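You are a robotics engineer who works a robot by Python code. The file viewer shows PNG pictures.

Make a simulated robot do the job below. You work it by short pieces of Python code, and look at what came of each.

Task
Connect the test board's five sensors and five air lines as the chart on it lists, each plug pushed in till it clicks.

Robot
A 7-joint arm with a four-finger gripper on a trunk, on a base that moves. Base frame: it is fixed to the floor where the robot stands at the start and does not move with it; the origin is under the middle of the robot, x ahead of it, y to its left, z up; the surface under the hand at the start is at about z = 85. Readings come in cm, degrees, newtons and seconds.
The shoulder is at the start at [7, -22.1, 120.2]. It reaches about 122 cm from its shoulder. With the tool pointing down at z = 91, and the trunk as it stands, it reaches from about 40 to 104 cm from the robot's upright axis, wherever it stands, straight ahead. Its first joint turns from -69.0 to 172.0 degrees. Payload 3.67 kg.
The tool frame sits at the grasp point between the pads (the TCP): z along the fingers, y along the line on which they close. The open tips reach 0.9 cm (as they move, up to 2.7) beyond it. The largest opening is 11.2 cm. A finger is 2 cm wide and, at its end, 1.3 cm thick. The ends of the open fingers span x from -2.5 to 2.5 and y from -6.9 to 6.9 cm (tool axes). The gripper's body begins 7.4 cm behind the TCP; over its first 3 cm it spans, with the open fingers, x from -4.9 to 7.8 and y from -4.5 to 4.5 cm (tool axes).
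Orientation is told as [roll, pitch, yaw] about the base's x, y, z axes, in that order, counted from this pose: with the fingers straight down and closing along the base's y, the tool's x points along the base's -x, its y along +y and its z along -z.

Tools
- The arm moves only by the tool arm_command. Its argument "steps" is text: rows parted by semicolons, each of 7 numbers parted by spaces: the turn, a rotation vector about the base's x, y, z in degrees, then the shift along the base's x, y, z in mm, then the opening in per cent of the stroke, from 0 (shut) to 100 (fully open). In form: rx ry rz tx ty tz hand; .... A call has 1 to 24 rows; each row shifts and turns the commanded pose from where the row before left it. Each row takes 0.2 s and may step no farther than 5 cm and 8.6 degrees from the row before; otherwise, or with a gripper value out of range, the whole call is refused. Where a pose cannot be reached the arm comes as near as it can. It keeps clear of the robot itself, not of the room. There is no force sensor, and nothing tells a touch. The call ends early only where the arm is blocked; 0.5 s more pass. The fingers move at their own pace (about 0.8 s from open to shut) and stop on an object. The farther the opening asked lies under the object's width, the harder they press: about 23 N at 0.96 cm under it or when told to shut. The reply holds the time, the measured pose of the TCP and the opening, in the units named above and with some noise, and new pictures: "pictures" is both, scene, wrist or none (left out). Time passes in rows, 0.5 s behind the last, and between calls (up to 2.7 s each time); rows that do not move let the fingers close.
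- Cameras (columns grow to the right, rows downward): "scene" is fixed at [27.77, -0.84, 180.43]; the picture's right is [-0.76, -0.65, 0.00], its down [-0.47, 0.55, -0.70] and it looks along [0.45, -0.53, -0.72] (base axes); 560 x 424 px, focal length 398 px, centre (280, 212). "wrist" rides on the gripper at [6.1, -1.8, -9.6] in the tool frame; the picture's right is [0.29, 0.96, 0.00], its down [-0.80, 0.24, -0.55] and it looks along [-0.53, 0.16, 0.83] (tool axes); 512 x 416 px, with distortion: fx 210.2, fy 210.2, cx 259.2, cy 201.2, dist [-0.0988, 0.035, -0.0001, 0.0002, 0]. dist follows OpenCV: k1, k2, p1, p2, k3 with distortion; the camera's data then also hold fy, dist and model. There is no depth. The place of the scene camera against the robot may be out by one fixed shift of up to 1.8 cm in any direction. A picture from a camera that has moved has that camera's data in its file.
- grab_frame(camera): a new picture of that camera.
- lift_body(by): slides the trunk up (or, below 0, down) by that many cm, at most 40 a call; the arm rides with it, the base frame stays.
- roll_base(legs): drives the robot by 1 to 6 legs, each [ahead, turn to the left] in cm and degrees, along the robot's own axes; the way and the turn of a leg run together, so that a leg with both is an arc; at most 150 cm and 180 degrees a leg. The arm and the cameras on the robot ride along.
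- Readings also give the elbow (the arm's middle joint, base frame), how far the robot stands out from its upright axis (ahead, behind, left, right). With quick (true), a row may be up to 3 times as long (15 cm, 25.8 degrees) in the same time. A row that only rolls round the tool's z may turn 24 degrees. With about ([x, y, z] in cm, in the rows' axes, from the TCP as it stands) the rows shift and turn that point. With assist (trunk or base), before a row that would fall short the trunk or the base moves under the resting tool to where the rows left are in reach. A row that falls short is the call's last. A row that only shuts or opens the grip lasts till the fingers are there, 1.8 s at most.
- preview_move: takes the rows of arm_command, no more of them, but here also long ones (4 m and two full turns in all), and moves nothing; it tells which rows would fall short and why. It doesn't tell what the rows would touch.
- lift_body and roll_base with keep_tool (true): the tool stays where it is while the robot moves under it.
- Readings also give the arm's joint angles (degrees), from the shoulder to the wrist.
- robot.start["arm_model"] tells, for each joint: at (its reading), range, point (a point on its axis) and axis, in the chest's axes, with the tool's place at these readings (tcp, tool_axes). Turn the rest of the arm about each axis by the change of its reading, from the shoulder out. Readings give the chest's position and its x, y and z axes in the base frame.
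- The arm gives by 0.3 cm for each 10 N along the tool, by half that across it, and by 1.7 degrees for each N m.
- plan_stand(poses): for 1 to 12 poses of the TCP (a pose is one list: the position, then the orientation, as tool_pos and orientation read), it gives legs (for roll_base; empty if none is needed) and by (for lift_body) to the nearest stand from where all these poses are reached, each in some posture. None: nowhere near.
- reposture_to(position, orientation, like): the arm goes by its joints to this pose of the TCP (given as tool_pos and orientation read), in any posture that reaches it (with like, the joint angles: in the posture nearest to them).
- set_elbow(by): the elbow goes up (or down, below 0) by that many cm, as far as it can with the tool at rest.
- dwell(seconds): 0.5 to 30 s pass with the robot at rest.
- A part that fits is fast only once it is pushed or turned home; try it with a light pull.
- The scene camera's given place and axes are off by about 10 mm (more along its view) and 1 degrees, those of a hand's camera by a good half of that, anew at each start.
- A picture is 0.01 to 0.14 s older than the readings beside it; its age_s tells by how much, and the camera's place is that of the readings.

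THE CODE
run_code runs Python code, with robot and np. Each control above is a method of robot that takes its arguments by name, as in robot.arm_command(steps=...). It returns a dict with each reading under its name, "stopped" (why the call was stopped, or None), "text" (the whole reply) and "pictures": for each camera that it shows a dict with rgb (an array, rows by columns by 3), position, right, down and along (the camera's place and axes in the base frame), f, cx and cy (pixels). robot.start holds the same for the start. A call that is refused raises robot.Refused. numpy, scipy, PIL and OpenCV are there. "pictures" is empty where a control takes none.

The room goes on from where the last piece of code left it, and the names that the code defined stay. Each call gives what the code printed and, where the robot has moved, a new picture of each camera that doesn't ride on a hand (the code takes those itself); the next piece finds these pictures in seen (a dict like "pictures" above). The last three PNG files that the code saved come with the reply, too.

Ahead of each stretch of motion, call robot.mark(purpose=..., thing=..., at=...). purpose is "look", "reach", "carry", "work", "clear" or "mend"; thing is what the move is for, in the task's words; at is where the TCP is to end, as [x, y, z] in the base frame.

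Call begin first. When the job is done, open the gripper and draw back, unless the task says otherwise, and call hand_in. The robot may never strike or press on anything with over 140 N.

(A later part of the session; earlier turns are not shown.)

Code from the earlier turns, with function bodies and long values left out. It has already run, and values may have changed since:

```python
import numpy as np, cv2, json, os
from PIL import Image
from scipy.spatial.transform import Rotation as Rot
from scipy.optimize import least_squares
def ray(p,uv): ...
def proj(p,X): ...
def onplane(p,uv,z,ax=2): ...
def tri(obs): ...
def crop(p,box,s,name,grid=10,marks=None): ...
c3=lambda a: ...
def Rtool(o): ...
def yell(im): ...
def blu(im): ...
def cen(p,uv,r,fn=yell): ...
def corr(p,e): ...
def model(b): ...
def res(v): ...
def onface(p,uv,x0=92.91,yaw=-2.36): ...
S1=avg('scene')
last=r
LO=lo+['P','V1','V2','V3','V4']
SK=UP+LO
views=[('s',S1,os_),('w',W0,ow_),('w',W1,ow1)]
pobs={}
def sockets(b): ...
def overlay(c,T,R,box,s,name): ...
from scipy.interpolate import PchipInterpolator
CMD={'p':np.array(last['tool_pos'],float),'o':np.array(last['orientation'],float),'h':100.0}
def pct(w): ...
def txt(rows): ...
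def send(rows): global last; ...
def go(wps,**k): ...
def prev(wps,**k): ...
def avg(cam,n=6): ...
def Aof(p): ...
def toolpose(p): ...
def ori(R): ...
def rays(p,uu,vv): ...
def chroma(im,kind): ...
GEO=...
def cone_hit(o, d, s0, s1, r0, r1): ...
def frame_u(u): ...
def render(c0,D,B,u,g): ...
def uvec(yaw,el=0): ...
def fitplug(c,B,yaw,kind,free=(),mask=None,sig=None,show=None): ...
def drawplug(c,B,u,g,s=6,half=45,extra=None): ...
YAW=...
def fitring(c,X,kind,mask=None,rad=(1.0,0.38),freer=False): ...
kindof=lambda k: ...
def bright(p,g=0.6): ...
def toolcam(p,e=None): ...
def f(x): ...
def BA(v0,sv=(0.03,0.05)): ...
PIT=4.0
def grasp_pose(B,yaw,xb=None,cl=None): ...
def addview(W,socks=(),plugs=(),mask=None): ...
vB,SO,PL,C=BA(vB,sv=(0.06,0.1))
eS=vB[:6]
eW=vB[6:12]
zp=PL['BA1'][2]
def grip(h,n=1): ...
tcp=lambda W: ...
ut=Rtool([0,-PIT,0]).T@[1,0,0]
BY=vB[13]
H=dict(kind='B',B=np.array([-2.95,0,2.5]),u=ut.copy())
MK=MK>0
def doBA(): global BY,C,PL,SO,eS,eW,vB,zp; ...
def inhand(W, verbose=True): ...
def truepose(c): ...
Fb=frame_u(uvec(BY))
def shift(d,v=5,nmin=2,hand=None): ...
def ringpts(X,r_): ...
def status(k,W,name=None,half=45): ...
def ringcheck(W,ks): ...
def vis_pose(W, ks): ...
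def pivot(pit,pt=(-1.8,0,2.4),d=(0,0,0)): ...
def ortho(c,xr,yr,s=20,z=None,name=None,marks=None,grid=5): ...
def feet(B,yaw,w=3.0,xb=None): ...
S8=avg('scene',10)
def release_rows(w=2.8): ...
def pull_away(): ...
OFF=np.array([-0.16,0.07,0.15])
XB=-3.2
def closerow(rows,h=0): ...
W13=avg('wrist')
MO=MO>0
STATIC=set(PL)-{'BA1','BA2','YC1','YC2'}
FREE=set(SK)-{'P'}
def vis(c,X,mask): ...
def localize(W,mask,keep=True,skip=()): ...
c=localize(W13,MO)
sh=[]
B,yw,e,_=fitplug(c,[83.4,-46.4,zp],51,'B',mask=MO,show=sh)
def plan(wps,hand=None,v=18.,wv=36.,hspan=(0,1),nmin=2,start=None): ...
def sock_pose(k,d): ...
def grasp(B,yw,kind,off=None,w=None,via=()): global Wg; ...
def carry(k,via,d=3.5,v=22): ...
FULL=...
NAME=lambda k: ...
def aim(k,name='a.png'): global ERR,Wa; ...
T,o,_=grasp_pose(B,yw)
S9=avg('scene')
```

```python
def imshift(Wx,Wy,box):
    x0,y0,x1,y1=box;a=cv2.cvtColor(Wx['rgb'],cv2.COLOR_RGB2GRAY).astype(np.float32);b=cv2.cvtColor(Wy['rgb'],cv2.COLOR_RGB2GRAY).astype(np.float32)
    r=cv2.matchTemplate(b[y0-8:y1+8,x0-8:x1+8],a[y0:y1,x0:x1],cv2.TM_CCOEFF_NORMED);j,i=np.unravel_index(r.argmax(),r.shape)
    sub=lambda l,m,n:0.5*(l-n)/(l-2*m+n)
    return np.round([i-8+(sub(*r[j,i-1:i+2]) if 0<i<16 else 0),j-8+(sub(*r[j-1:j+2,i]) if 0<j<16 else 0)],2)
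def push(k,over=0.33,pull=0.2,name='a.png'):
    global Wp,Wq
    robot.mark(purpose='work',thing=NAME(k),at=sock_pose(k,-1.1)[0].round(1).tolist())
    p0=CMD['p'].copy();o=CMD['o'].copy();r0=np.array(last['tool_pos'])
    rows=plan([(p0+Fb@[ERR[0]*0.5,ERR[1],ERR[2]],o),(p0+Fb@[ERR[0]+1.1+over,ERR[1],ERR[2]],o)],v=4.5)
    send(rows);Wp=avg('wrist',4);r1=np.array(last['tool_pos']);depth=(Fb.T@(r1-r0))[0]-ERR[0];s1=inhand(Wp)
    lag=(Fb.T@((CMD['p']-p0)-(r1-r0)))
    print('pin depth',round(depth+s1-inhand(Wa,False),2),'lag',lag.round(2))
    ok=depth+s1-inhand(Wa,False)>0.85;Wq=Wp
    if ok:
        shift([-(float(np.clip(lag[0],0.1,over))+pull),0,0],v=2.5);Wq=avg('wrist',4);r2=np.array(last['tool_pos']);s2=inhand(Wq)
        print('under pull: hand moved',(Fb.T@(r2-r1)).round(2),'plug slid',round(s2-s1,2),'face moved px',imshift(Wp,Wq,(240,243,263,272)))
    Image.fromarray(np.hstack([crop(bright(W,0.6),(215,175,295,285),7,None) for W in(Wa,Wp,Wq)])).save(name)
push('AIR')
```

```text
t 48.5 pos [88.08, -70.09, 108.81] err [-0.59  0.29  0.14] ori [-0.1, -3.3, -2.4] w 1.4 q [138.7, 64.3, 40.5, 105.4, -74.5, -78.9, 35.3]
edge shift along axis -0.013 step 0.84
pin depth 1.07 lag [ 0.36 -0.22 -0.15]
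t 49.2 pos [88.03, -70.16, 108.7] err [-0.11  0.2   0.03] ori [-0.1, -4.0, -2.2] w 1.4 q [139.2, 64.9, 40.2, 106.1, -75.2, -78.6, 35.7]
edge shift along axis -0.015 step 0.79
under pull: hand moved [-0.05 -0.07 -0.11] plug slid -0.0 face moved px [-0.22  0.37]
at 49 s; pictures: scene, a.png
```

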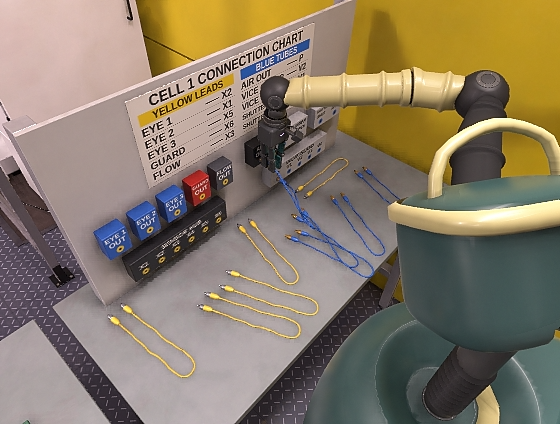

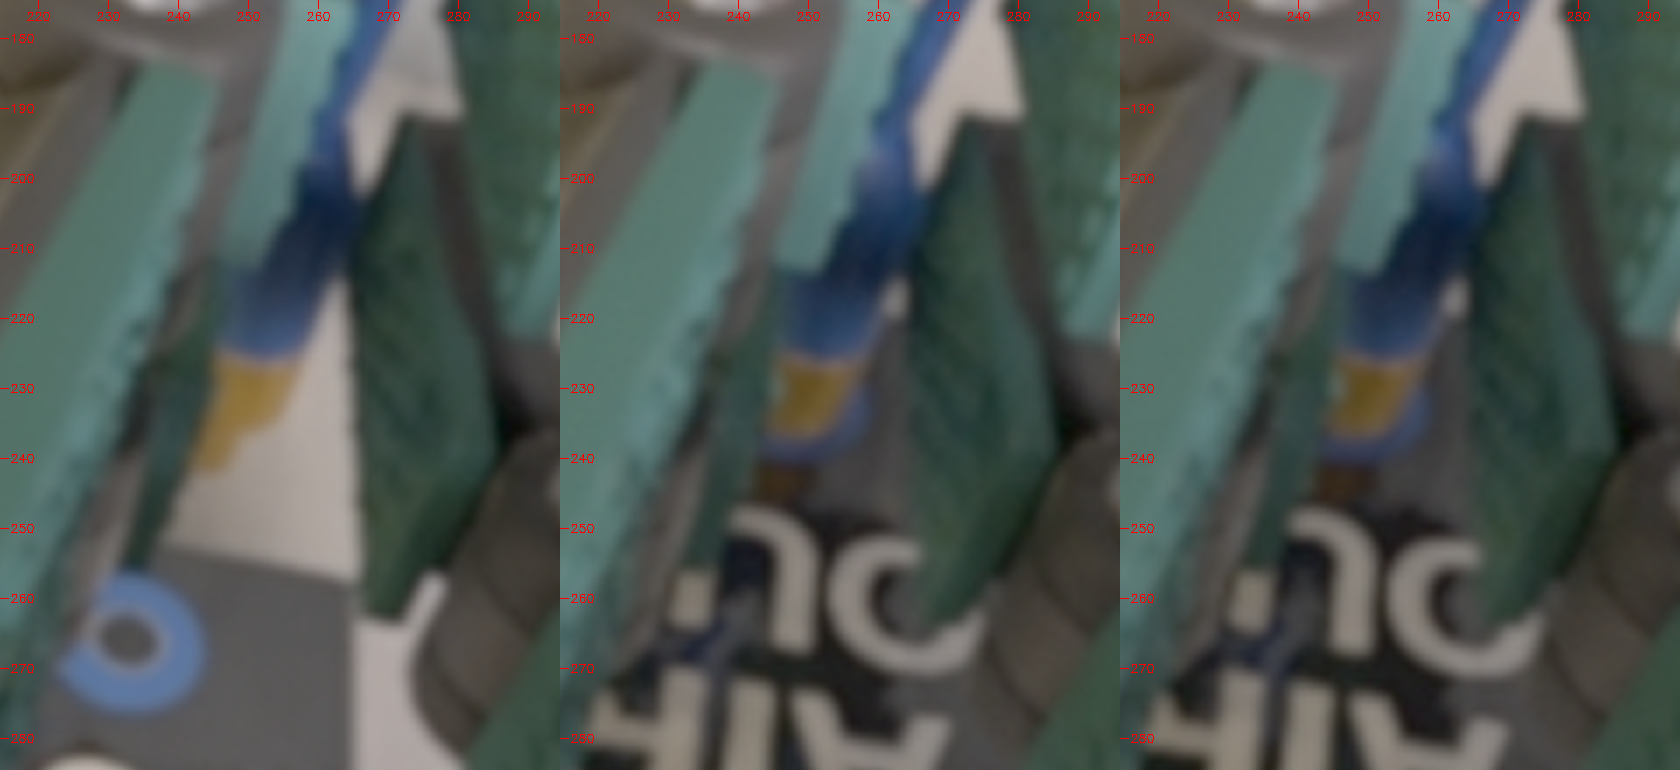

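```python
r1=np.array(last['tool_pos']);shift([-0.13,0,0],v=2);Wq2=avg('wrist',4);d=imshift(Wq,Wq2,(240,243,263,272));print(d,inhand(Wq2))
def letgo(k,w=2.8):
    global Wr
    r1=np.array(last['tool_pos']);robot.mark(purpose='clear',thing='plug in socket '+FULL.get(k,k),at=pull_away()[0].round(1).tolist())
    send(release_rows(w));Wr=avg('wrist',4);print('spring back',(Fb.T@(np.array(last['tool_pos'])-r1)).round(2));FREE.discard(k)
    return crop(bright(Wr,0.6),(215,175,295,285),7,None)
if abs(d[1])<0.5:
    o=letgo('AIR');Image.fromarray(o).save('a.png');print(imshift(Wq2,Wr,(240,243,263,272)))
doBA()
S9=avg('scene');ortho(corr(S9,eS),(45,100),(-125,-5),s=12,name='b.png')
```

```text
t 49.7 pos [88.02, -70.17, 108.68] err [0.01 0.19 0.01] ori [0.0, -4.1, -2.2] w 1.4 q [139.3, 65.0, 40.3, 106.3, -75.4, -78.5, 35.7]
edge shift along axis -0.018 step 0.83
[-0.01  0.1 ] -0.01832042450842037
t 50.4 pos [87.86, -70.33, 108.66] err [-0.15  0.03 -0.01] ori [0.0, -4.2, -2.2] w 2.81 q [139.4, 65.3, 40.2, 106.6, -75.5, -78.4, 35.8]
spring back [-0.15 -0.17 -0.02]
[-0.36  2.75]
rms 0.46 eS [-0.97 -0.23 -2.37  0.21  1.38 -0.85] eW [-0.28 -0.04  0.29  0.17 -0.23 -0.14] +- [0.03 0.03 0.04 0.09 0.09 0.09]
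board [ 93.82  -2.18 106.42  93.42] +- [0.06 0.1  0.06 0.07] plug z 85.61 0.07
last view [ 0.12  0.05  0.03 -0.04  0.07  0.01]
at 50 s; pictures: scene, a.png, b.png
```

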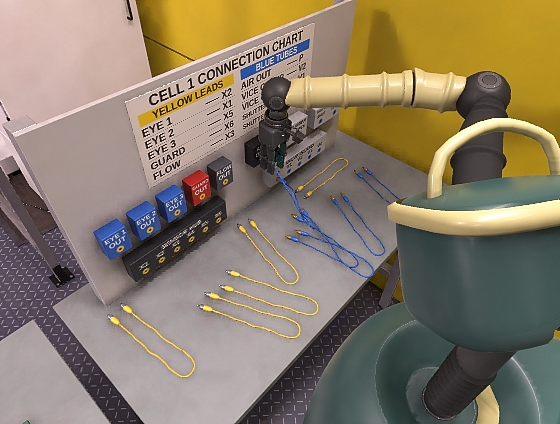

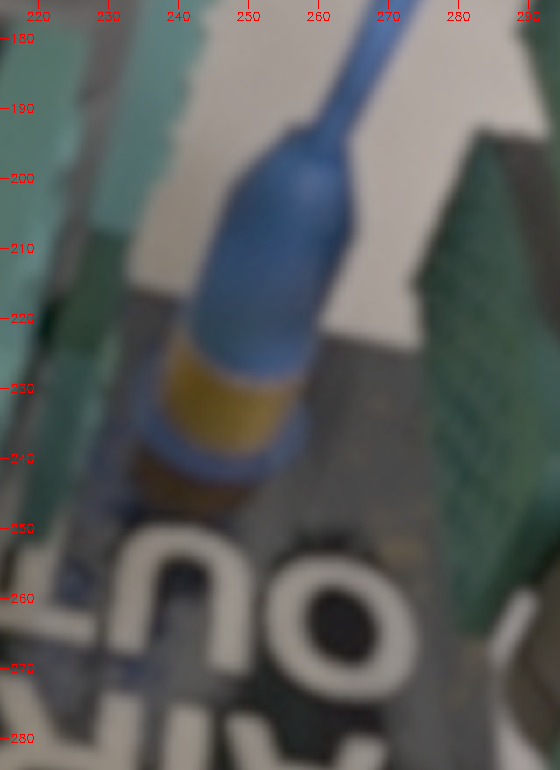

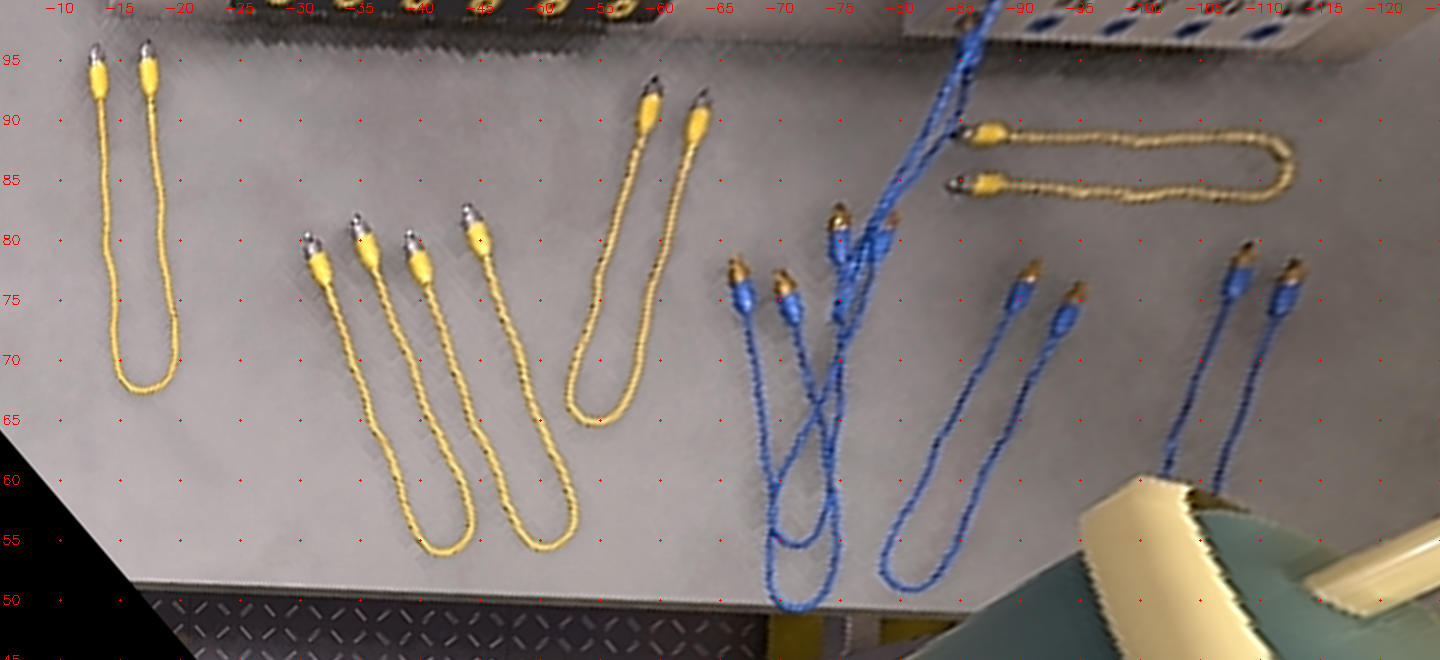

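```python
cS=corr(S1,eS);F_=lambda uv:onface(cS,uv,vB[12],BY).round(1)
for n,l in dict(hub=[(129.5,264.5),(135.5,281.5),(225,201.5),(227,217.5)],eye1=[(101.5,240.5),(110.5,260),(124,226),(131.5,246)],flow=[(215,172),(216.5,190),(231.5,161.5),(232.5,181)],valve=[(270.7,170.3),(270.3,187),(326.3,133),(324.5,149)],vice=[(275.5,152.7),(306.8,115.5),(305.5,134.5)],shutter=[(313.6,128.8),(316.5,105),(341.5,94.5)]).items(): print(n,[F_(u) for u in l])
print('board plane',[onplane(cS,u,84.9).round(1) for u in[(105.5,305.8),(240,210.5),(334,144)]])
for k in PL: print(k,PL[k].round(2),YAW[k])
```

```text
hub [array([ 94.5, -22.7,  99.3]), array([ 94.5, -22.4,  92. ]), array([ 93.2, -55.2,  98.9]), array([ 93.2, -55.3,  91.8])]
eye1 [array([ 94.6, -18.9, 112. ]), array([ 94.6, -18.9, 104.8]), array([ 94.4, -24.8, 112.2]), array([ 94.4, -24.8, 104.9])]
flow [array([ 93.3, -52.8, 111.8]), array([ 93.3, -52.6, 105.3]), array([ 93.1, -58.9, 111.9]), array([ 93.1, -58.7, 104.8])]
valve [array([ 92.5, -75.1,  99. ]), array([ 92.5, -75. ,  91.8]), array([  91.4, -104.7,   98.9]), array([  91.3, -104.9,   91.6])]
vice [array([ 92.4, -77.2, 105. ]), array([ 91.8, -92. , 111.9]), array([ 91.8, -92.2, 104.5])]
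shutter [array([ 91.7, -96.5, 104.7]), array([ 91.7, -96.7, 113.7]), array([  91.1, -111. ,  111.8])]
board plane [array([ 99.3, -14.2,  84.9]), array([ 97.3, -64.9,  84.9]), array([  95.2, -118.2,   84.9])]
YA1 [ 92.85 -13.22  85.61] 3
YA2 [ 93.27 -17.37  85.61] 3
YB1 [ 77.35 -31.66  85.61] 23
YB2 [ 78.87 -35.55  85.61] 22.5
YC1 [ 77.51 -40.25  85.61] 21.3
YC2 [ 79.02 -44.13  85.61] 22
YD1 [ 90.28 -58.7   85.61] -12
YD2 [ 89.22 -62.74  85.61] -11.5
BA2 [ 91.18 -27.9   85.61] 90
BA1 [ 86.99 -27.68  85.61] 87
BD1 [ 74.87 -89.47  85.61] -27.4
BD2 [ 73.04 -93.21  85.61] -27.5
YE1 [ 84.41 -86.78  85.61] 88
YE2 [ 88.6  -86.84  85.61] 88
BC1 [ 75.05 -66.7   85.61] 15
BC2 [ 73.88 -70.73  85.61] 17.5
BB1 [ 79.13 -74.7   85.61] 2
BB2 [ 79.27 -77.98  85.61] -17.5
BE1 [  76.05 -107.48   85.61] -20.4
at 50 s; pictures: none, as the robot has not moved
```

```python
def approach(pk,k,via,B=None,yaw=None,hyaw=None,away=True,w=2.8,hov=3.5,xb=None,v=22):
    global Wh,GB,GY,GOFF,cH
    kind=kindof(k);yaw=YAW[pk] if yaw is None else yaw;B=PL[pk]+1.15*uvec(yaw) if B is None else np.array([B[0],B[1],zp]);STATIC.discard(pk)
    T,o,_=grasp_pose(B,yaw if hyaw is None else hyaw,xb);robot.mark(purpose='reach',thing=NAME(k),at=T.round(1).tolist())
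    go(([pull_away()] if away else [])+[(p,o if oo is None else oo) for p,oo in via]+[(T+[0,0,hov]-OFF,o)],v=v,wv=40,hand=pct(w),hspan=(0.3,0.7))
    look(B,yaw,kind,w)
def look(B,yaw,kind,w=2.8):
    global Wh,GB,GY,GOFF,cH
    Wh=avg('wrist');cH=c=localize(Wh,MO);GOFF=0.5*(truepose(c)[0]-CMD['p'])+0.5*OFF;sh=[]
    GB,GY,e,_=fitplug(c,B,yaw,kind,mask=MO,show=sh);GB=GB+np.r_[(GOFF-(truepose(c)[0]-CMD['p']))[:2],0];print('plug',GB.round(2),'moved',(GB-B).round(2),'yaw',round(GY,1),'fit',round(e,3),'GOFF',GOFF.round(2))
    o=drawplug(*sh[0],s=7,half=62,extra=[np.linspace(f[i],f[(i+1)%4],8) for f in feet(GB,GY,w) for i in range(4)])
    Image.fromarray(np.hstack([o,cv2.resize(Wh['rgb'],(int(512*o.shape[0]/416),o.shape[0]),interpolation=cv2.INTER_CUBIC)])).save('b.png')
OFF=np.array([-0.16,0.09,0.10])
approach('YD1','X6',[([84.5,-62,108],[0,-4,-5]),([86.5,-58.3,97],None)],hyaw=-8,xb=-3.3)
```

```text
t 52.8 pos [88.03, -58.31, 91.56] err [-0.11  0.24  0.27] ori [0.2, -4.2, -7.9] w 2.81 q [122.9, 54.3, 39.0, 111.6, -83.6, -59.9, 57.7]
marks ['X4', 'X5'] rms 0.17 fix [-0.09  0.06 -0.06] true-CMD [-0.11  0.17  0.19] [ 0.24 -0.07  0.12]
plug [ 91.31 -59.06  85.61] moved [-0.1  -0.12  0.  ] yaw -13.4 fit 0.052 GOFF [-0.14  0.13  0.14]
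at 53 s; pictures: scene, b.png
```

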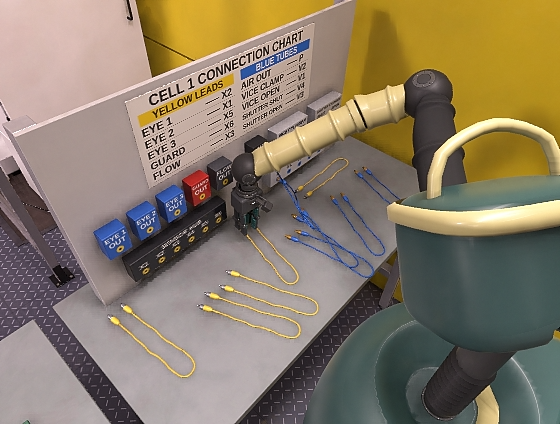

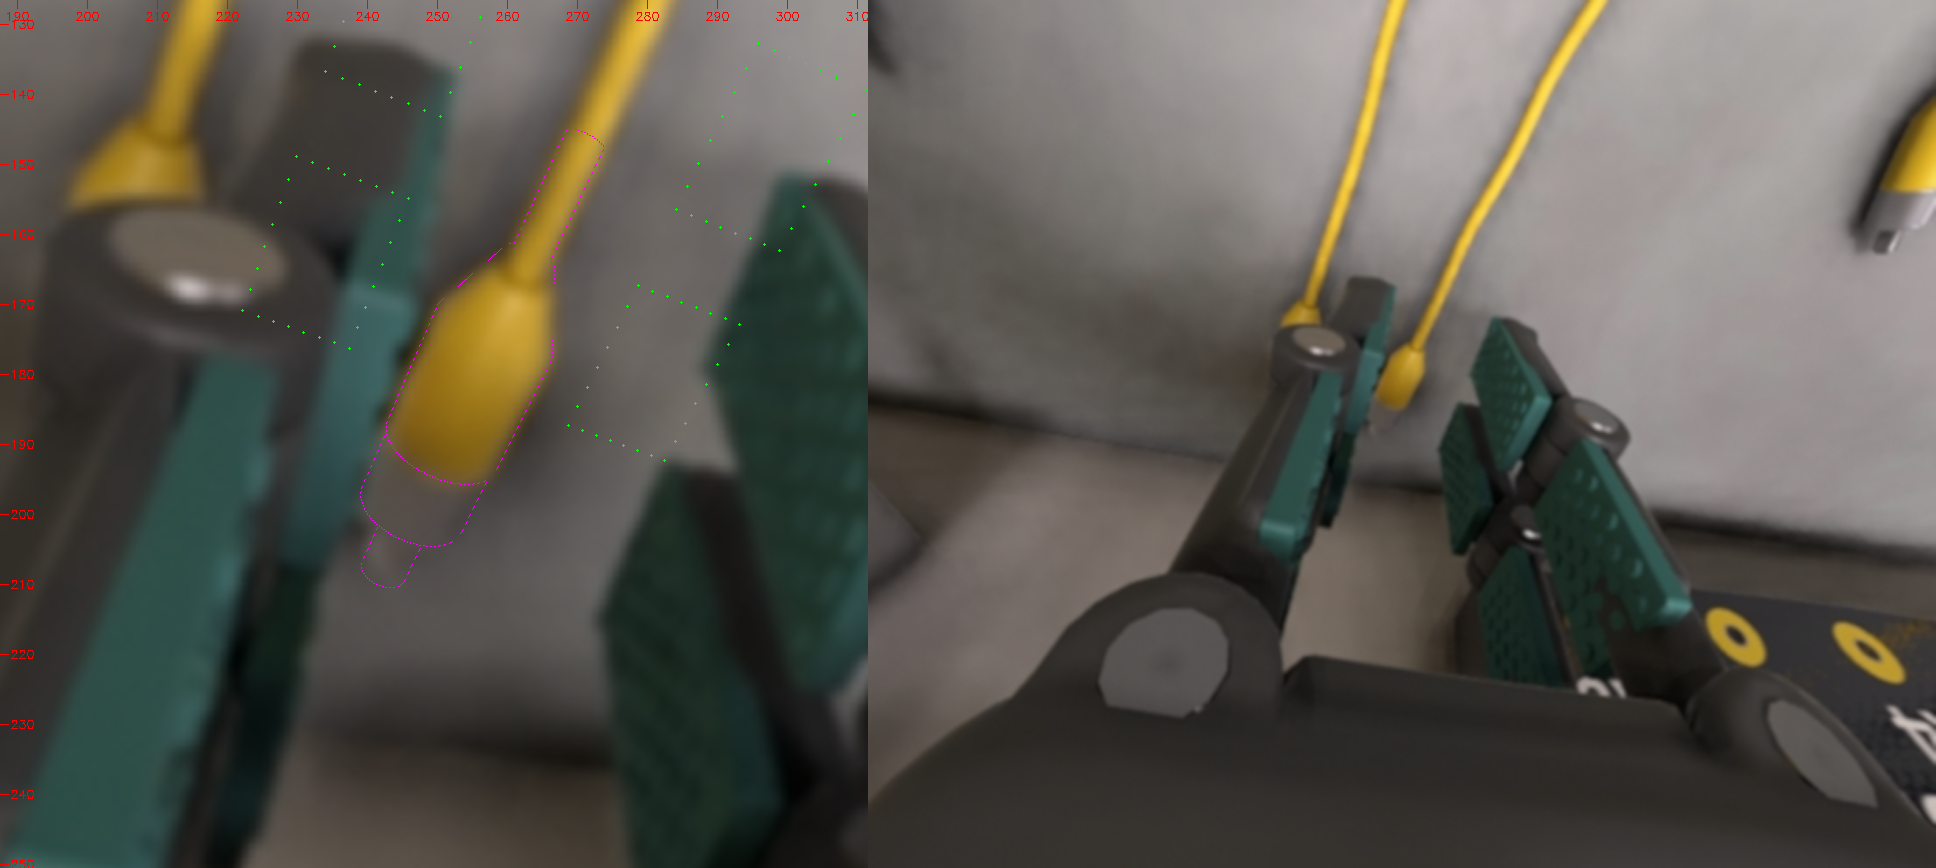

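```python
def regrip_B(B,yaw,hy): return B-1.3*uvec(yaw)+1.3*uvec(hy)
def up(dz=3.5,back=0): return (CMD['p']+[-back,0,dz],CMD['o'].copy())
up_=up;up=['EYE1','EYE2','EYE3','GUARD','FLOW']
grasp(regrip_B(GB,GY,-10),-10,'Y',off=GOFF)
carry('X6',[([86,-57,91.5],[0,-4,-8])],v=14)
aim('X6')
```

```text
t 54.8 pos [88.12, -58.18, 87.98] err [-0.03  0.35  0.24] ori [0.0, -3.9, -10.0] w 1.4 q [119.7, 53.2, 38.3, 110.8, -85.7, -57.2, 61.1]
edge shift along axis -0.06 step 0.61
t 56.8 pos [84.42, -51.3, 95.54] err [-0.04  0.37  0.08] ori [0.1, -5.6, -2.5] w 1.4 q [126.3, 51.4, 41.3, 119.2, -84.2, -60.9, 62.2]
marks ['X1', 'X2'] rms 0.4 fix [0.02 0.03 0.06] true-CMD [-0.08  0.24  0.2 ] [ 0.14 -0.2  -0.12]
edge shift along axis -0.064 step 0.56
ring fit [-0.   -0.12 -0.03] 3.5 socket - tip [ 3.49 -0.27 -0.15]
at 57 s; pictures: scene, a.png
```

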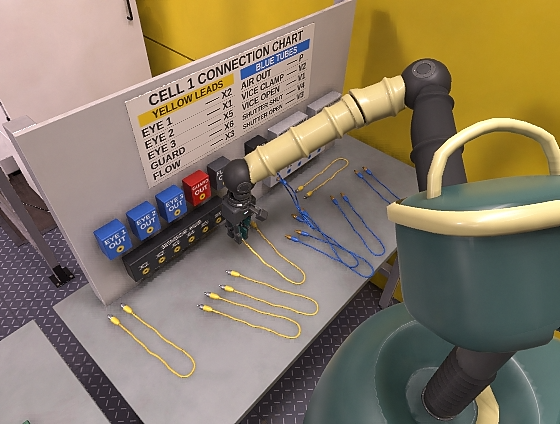

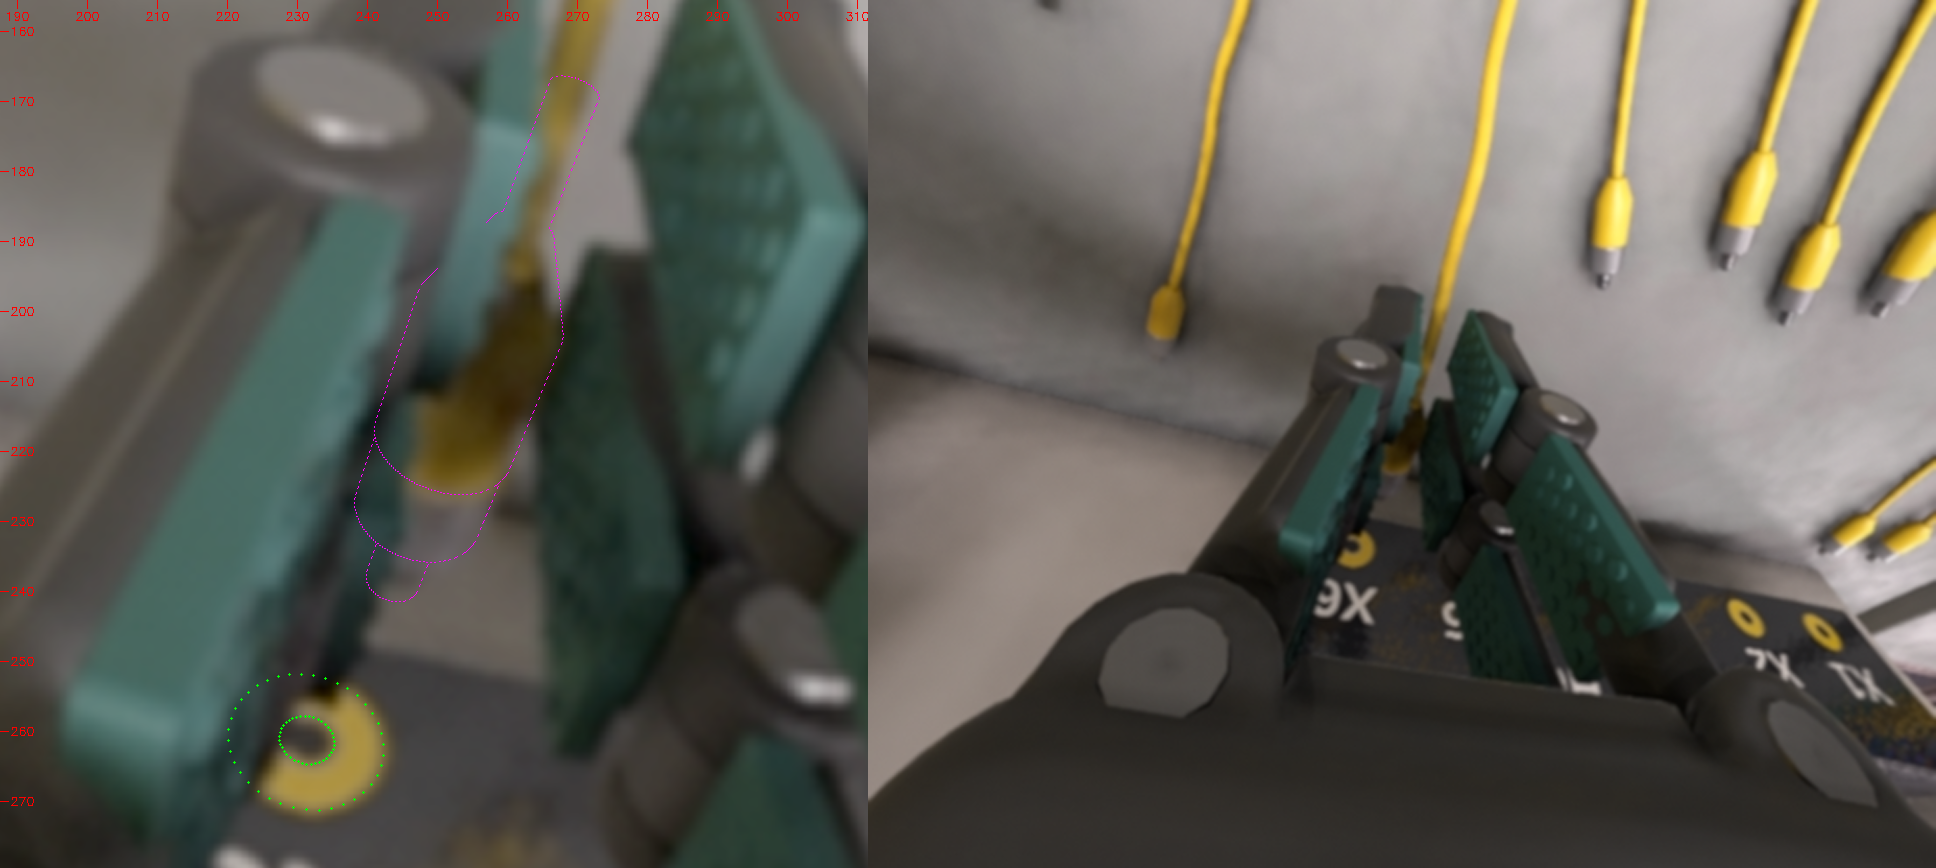

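```python
push('X6',pull=0.3)
```

```text
t 58.9 pos [88.94, -51.86, 95.46] err [-0.42  0.26  0.15] ori [0.2, -5.0, -2.2] w 1.4 q [123.8, 48.8, 42.5, 112.3, -80.8, -60.8, 57.0]
edge shift along axis -0.074 step 0.49
pin depth 1.04 lag [ 0.38  0.12 -0.07]
t 59.6 pos [88.8, -51.74, 95.46] err [0.07 0.36 0.15] ori [0.1, -5.7, -2.3] w 1.4 q [124.2, 49.0, 42.2, 113.0, -81.7, -60.3, 58.0]
edge shift along axis -0.064 step 0.51
under pull: hand moved [-0.14  0.11  0.  ] plug slid 0.01 face moved px [-0.38  0.34]
at 60 s; pictures: scene, a.png
```

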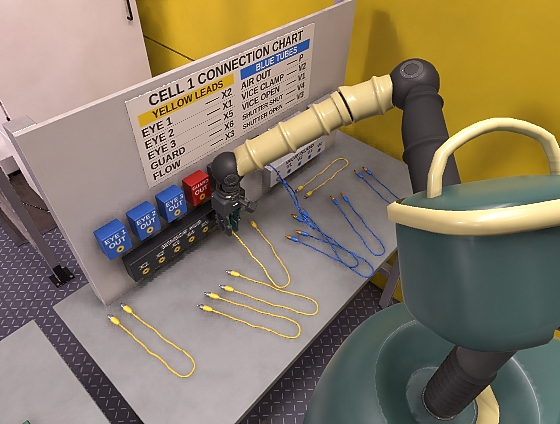

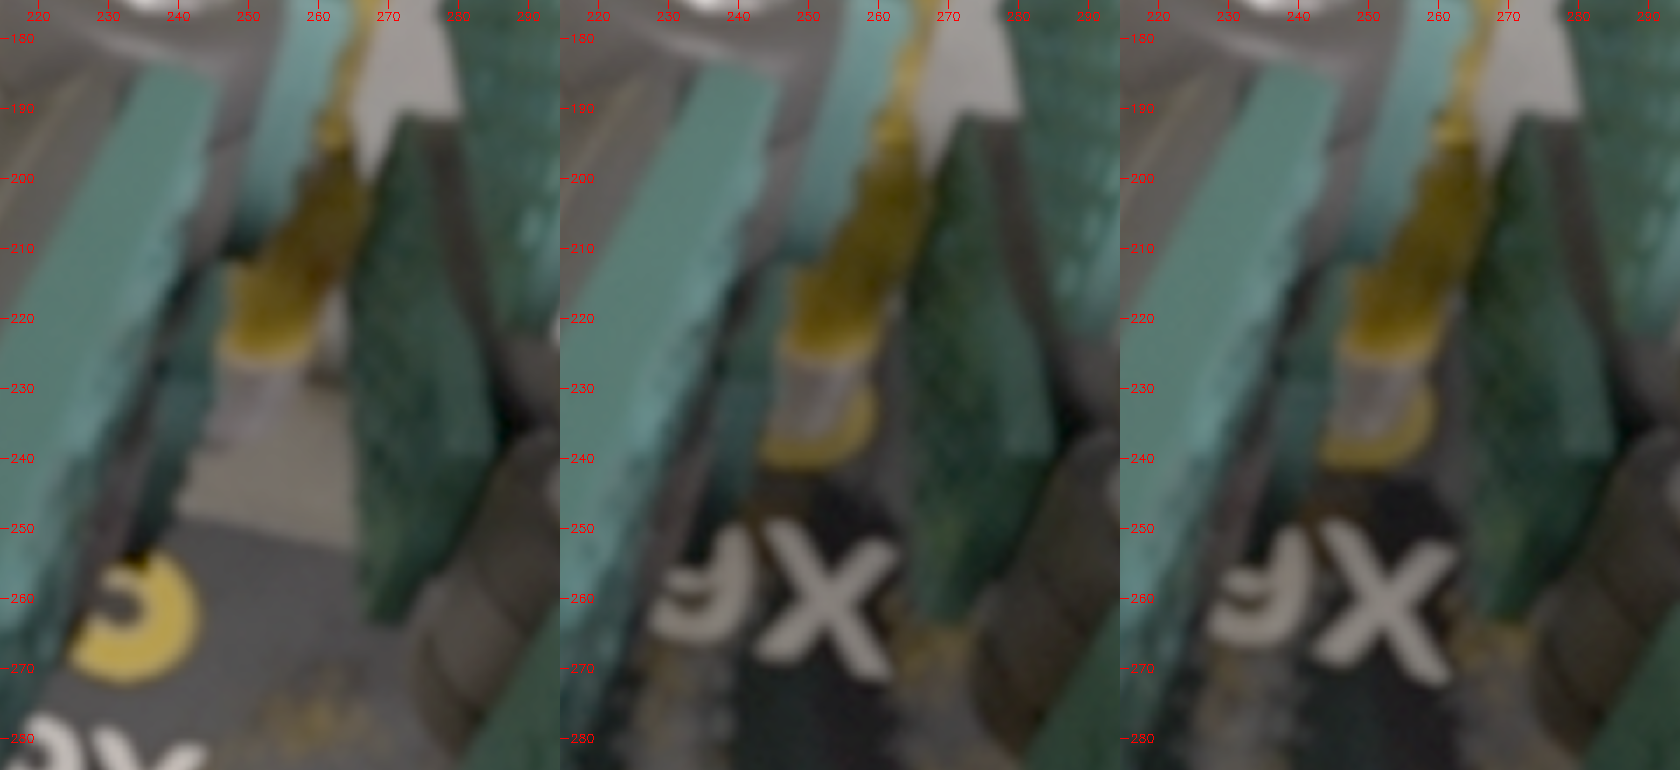

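```python
c=corr(Wa,eW+vB[-6:]*0)
def refind(pk,c,uv=None,yaw=None,mask=None):
    yaw=YAW[pk] if yaw is None else yaw;M=PL[pk] if uv is None else onplane(c,uv,zp)
    B,yw,e,_=fitplug(c,M+1.15*uvec(yaw),yaw,pk[0],mask=mask);print(pk,B.round(2),round(yw,1),round(e,3));return B,yw
POS={}
POS['YC2']=refind('YC2',c,uv=((1612-868)/2.087,210/2.087),yaw=16,mask=MK);POS['YC1']=refind('YC1',c,uv=((1750-868)/2.087,190/2.087),mask=MK)
Image.fromarray(letgo('X6')).save('a.png')
approach('YC2','X5',[([82,-47,97.5],[0,-4,8])],B=POS['YC2'][0],yaw=POS['YC2'][1],v=18)
```

```text
YC2 [ 80.75 -44.51  85.61] 22.2 0.052
YC1 [ 78.46 -39.73  85.61] 21.7 0.088
t 60.2 pos [88.63, -51.79, 95.45] err [-0.1   0.31  0.14] ori [0.1, -5.6, -2.4] w 2.8 q [124.3, 49.0, 42.1, 113.1, -81.7, -60.4, 57.9]
spring back [-0.17 -0.06 -0.01]
t 62.4 pos [77.61, -45.65, 91.33] err [-0.19  0.22  0.04] ori [-0.2, -3.8, 21.8] w 2.76 q [122.4, 48.6, 41.7, 127.0, -89.2, -57.4, 49.7]
no landmarks
plug [ 80.87 -44.4   85.61] moved [0.11 0.12 0.  ] yaw 21.0 fit 0.057 GOFF [-0.11  0.14  0.13]
at 62 s; pictures: scene, a.png, b.png
```

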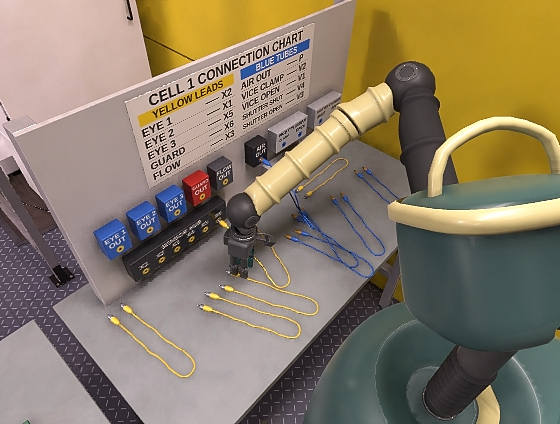

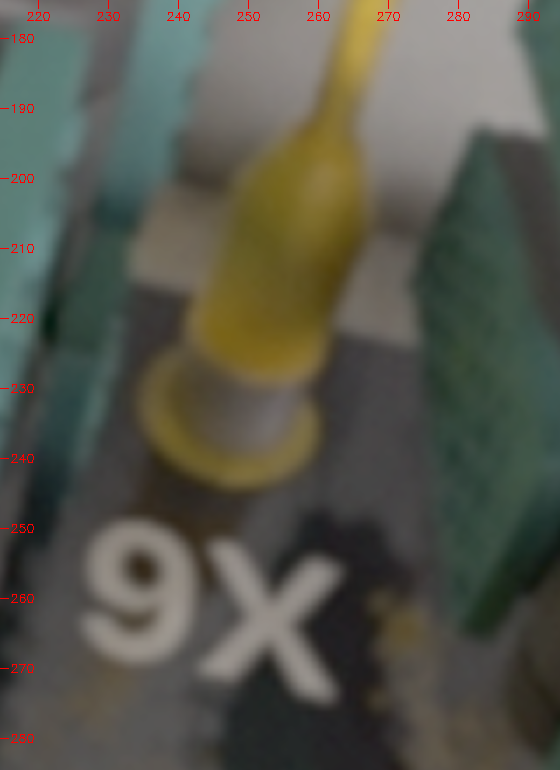

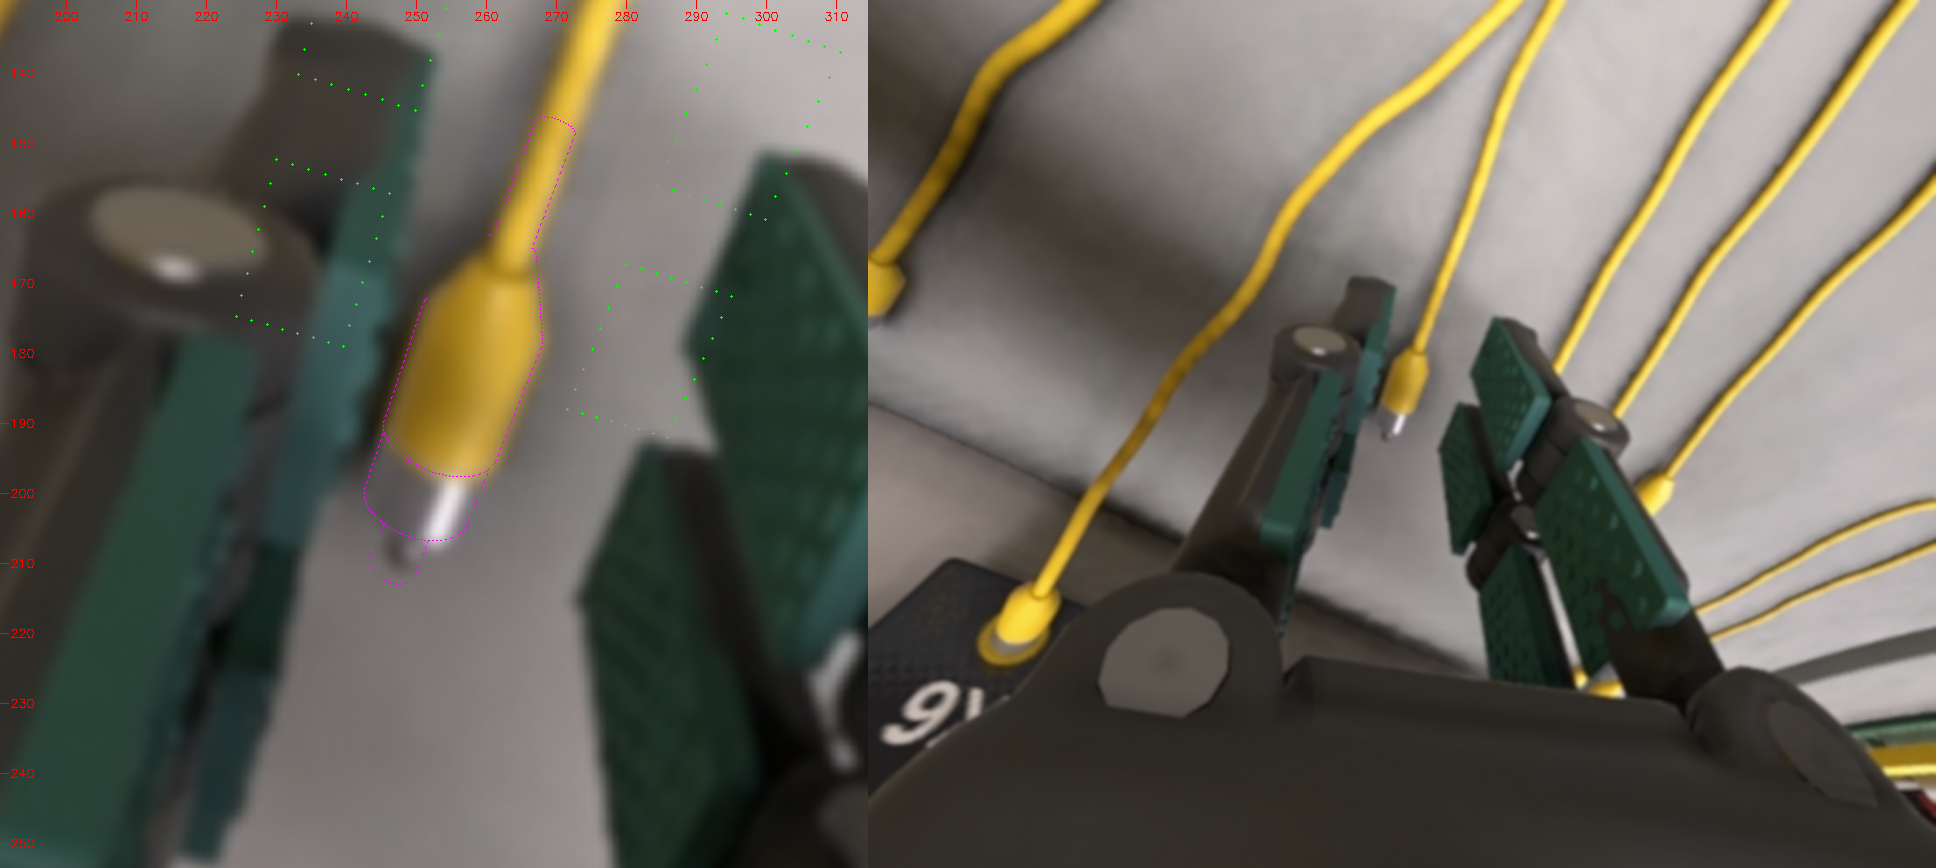

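```python
OFF=np.array([-0.12,0.17,0.13])
grasp(GB,GY,'Y',off=GOFF)
carry('X5',[([79.5,-45.8,92.5],[0,-4,13])],v=14)
aim('X5')
```

```text
t 63.9 pos [77.72, -45.64, 87.94] err [-0.12  0.1   0.19] ori [0.0, -3.8, 20.8] w 1.41 q [119.4, 47.6, 40.7, 126.1, -92.4, -55.1, 52.4]
edge shift along axis -0.044 step 0.43
t 65.9 pos [84.44, -46.5, 95.53] err [-0.17  0.06  0.11] ori [0.0, -5.5, -2.3] w 1.41 q [124.3, 46.4, 43.8, 119.2, -83.7, -60.1, 67.1]
marks ['X1', 'X5', 'YD2'] rms 1.91 fix [ 0.09  0.12 -0.13] true-CMD [-0.11  0.13  0.21] [-0.09 -0.06 -0.01]
edge shift along axis -0.082 step 0.56
ring fit [0.   0.   0.01] 3.7 socket - tip [ 3.57  0.05 -0.08]
at 66 s; pictures: scene, a.png
```

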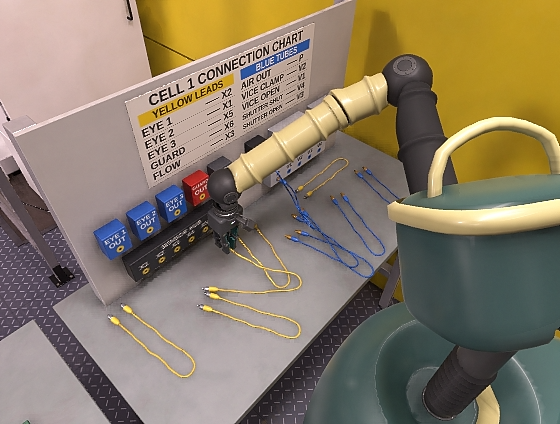

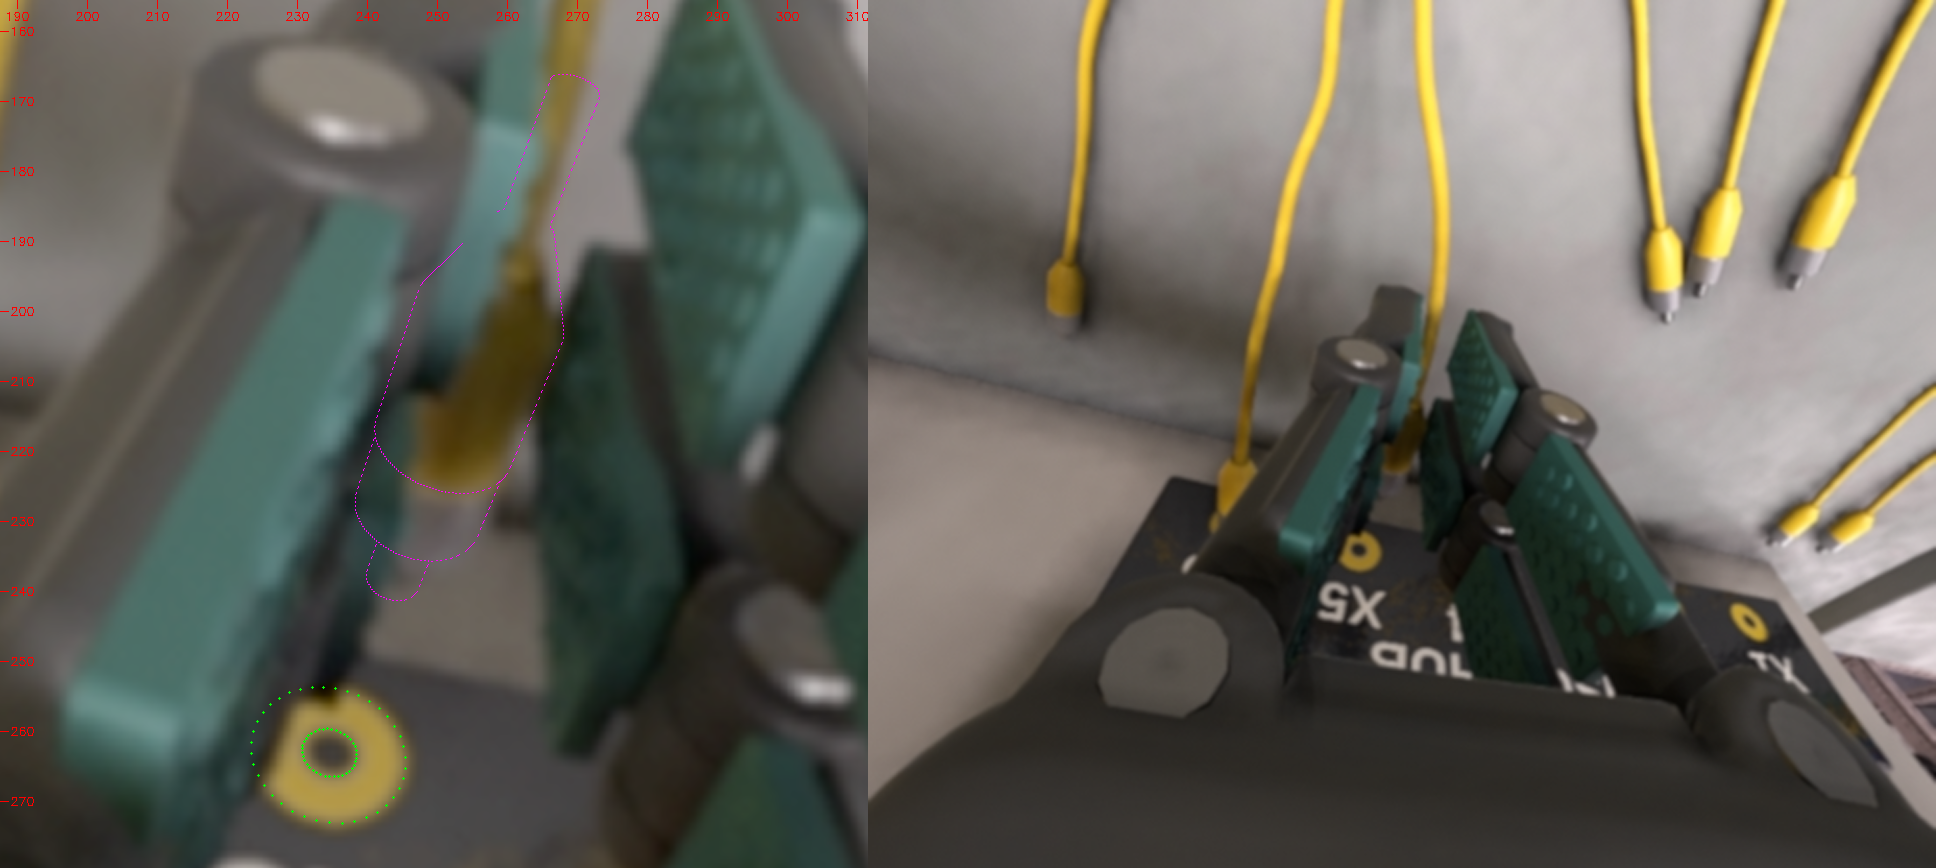

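```python
STATIC.discard('YD2');views.pop();pobs['YD2'].pop(len(views),None)
aim('X5','b.png')
push('X5',pull=0.3)
```

```text
marks ['X1', 'X5'] rms 0.31 fix [ 0.01  0.15 -0.07] true-CMD [-0.19  0.12  0.26] [-0.16 -0.04 -0.13]
edge shift along axis -0.082 step 0.55
ring fit [-0.   -0.01 -0.  ] 3.5 socket - tip [ 3.65  0.05 -0.14]
t 67.8 pos [89.05, -46.5, 95.49] err [-0.64  0.2   0.2 ] ori [-0.2, -4.9, -2.4] w 1.41 q [122.0, 43.7, 44.8, 112.1, -80.2, -60.3, 62.1]
edge shift along axis -0.088 step 0.48
pin depth 0.95 lag [ 0.47 -0.12 -0.1 ]
t 68.5 pos [89.03, -46.51, 95.44] err [-0.03  0.17  0.15] ori [-0.2, -5.4, -2.3] w 1.41 q [122.4, 43.8, 44.6, 112.7, -81.0, -59.9, 62.7]
edge shift along axis -0.077 step 0.5
under pull: hand moved [-0.02 -0.01 -0.05] plug slid 0.01 face moved px [-0.11  0.29]
at 69 s; pictures: scene, b.png, a.png
```

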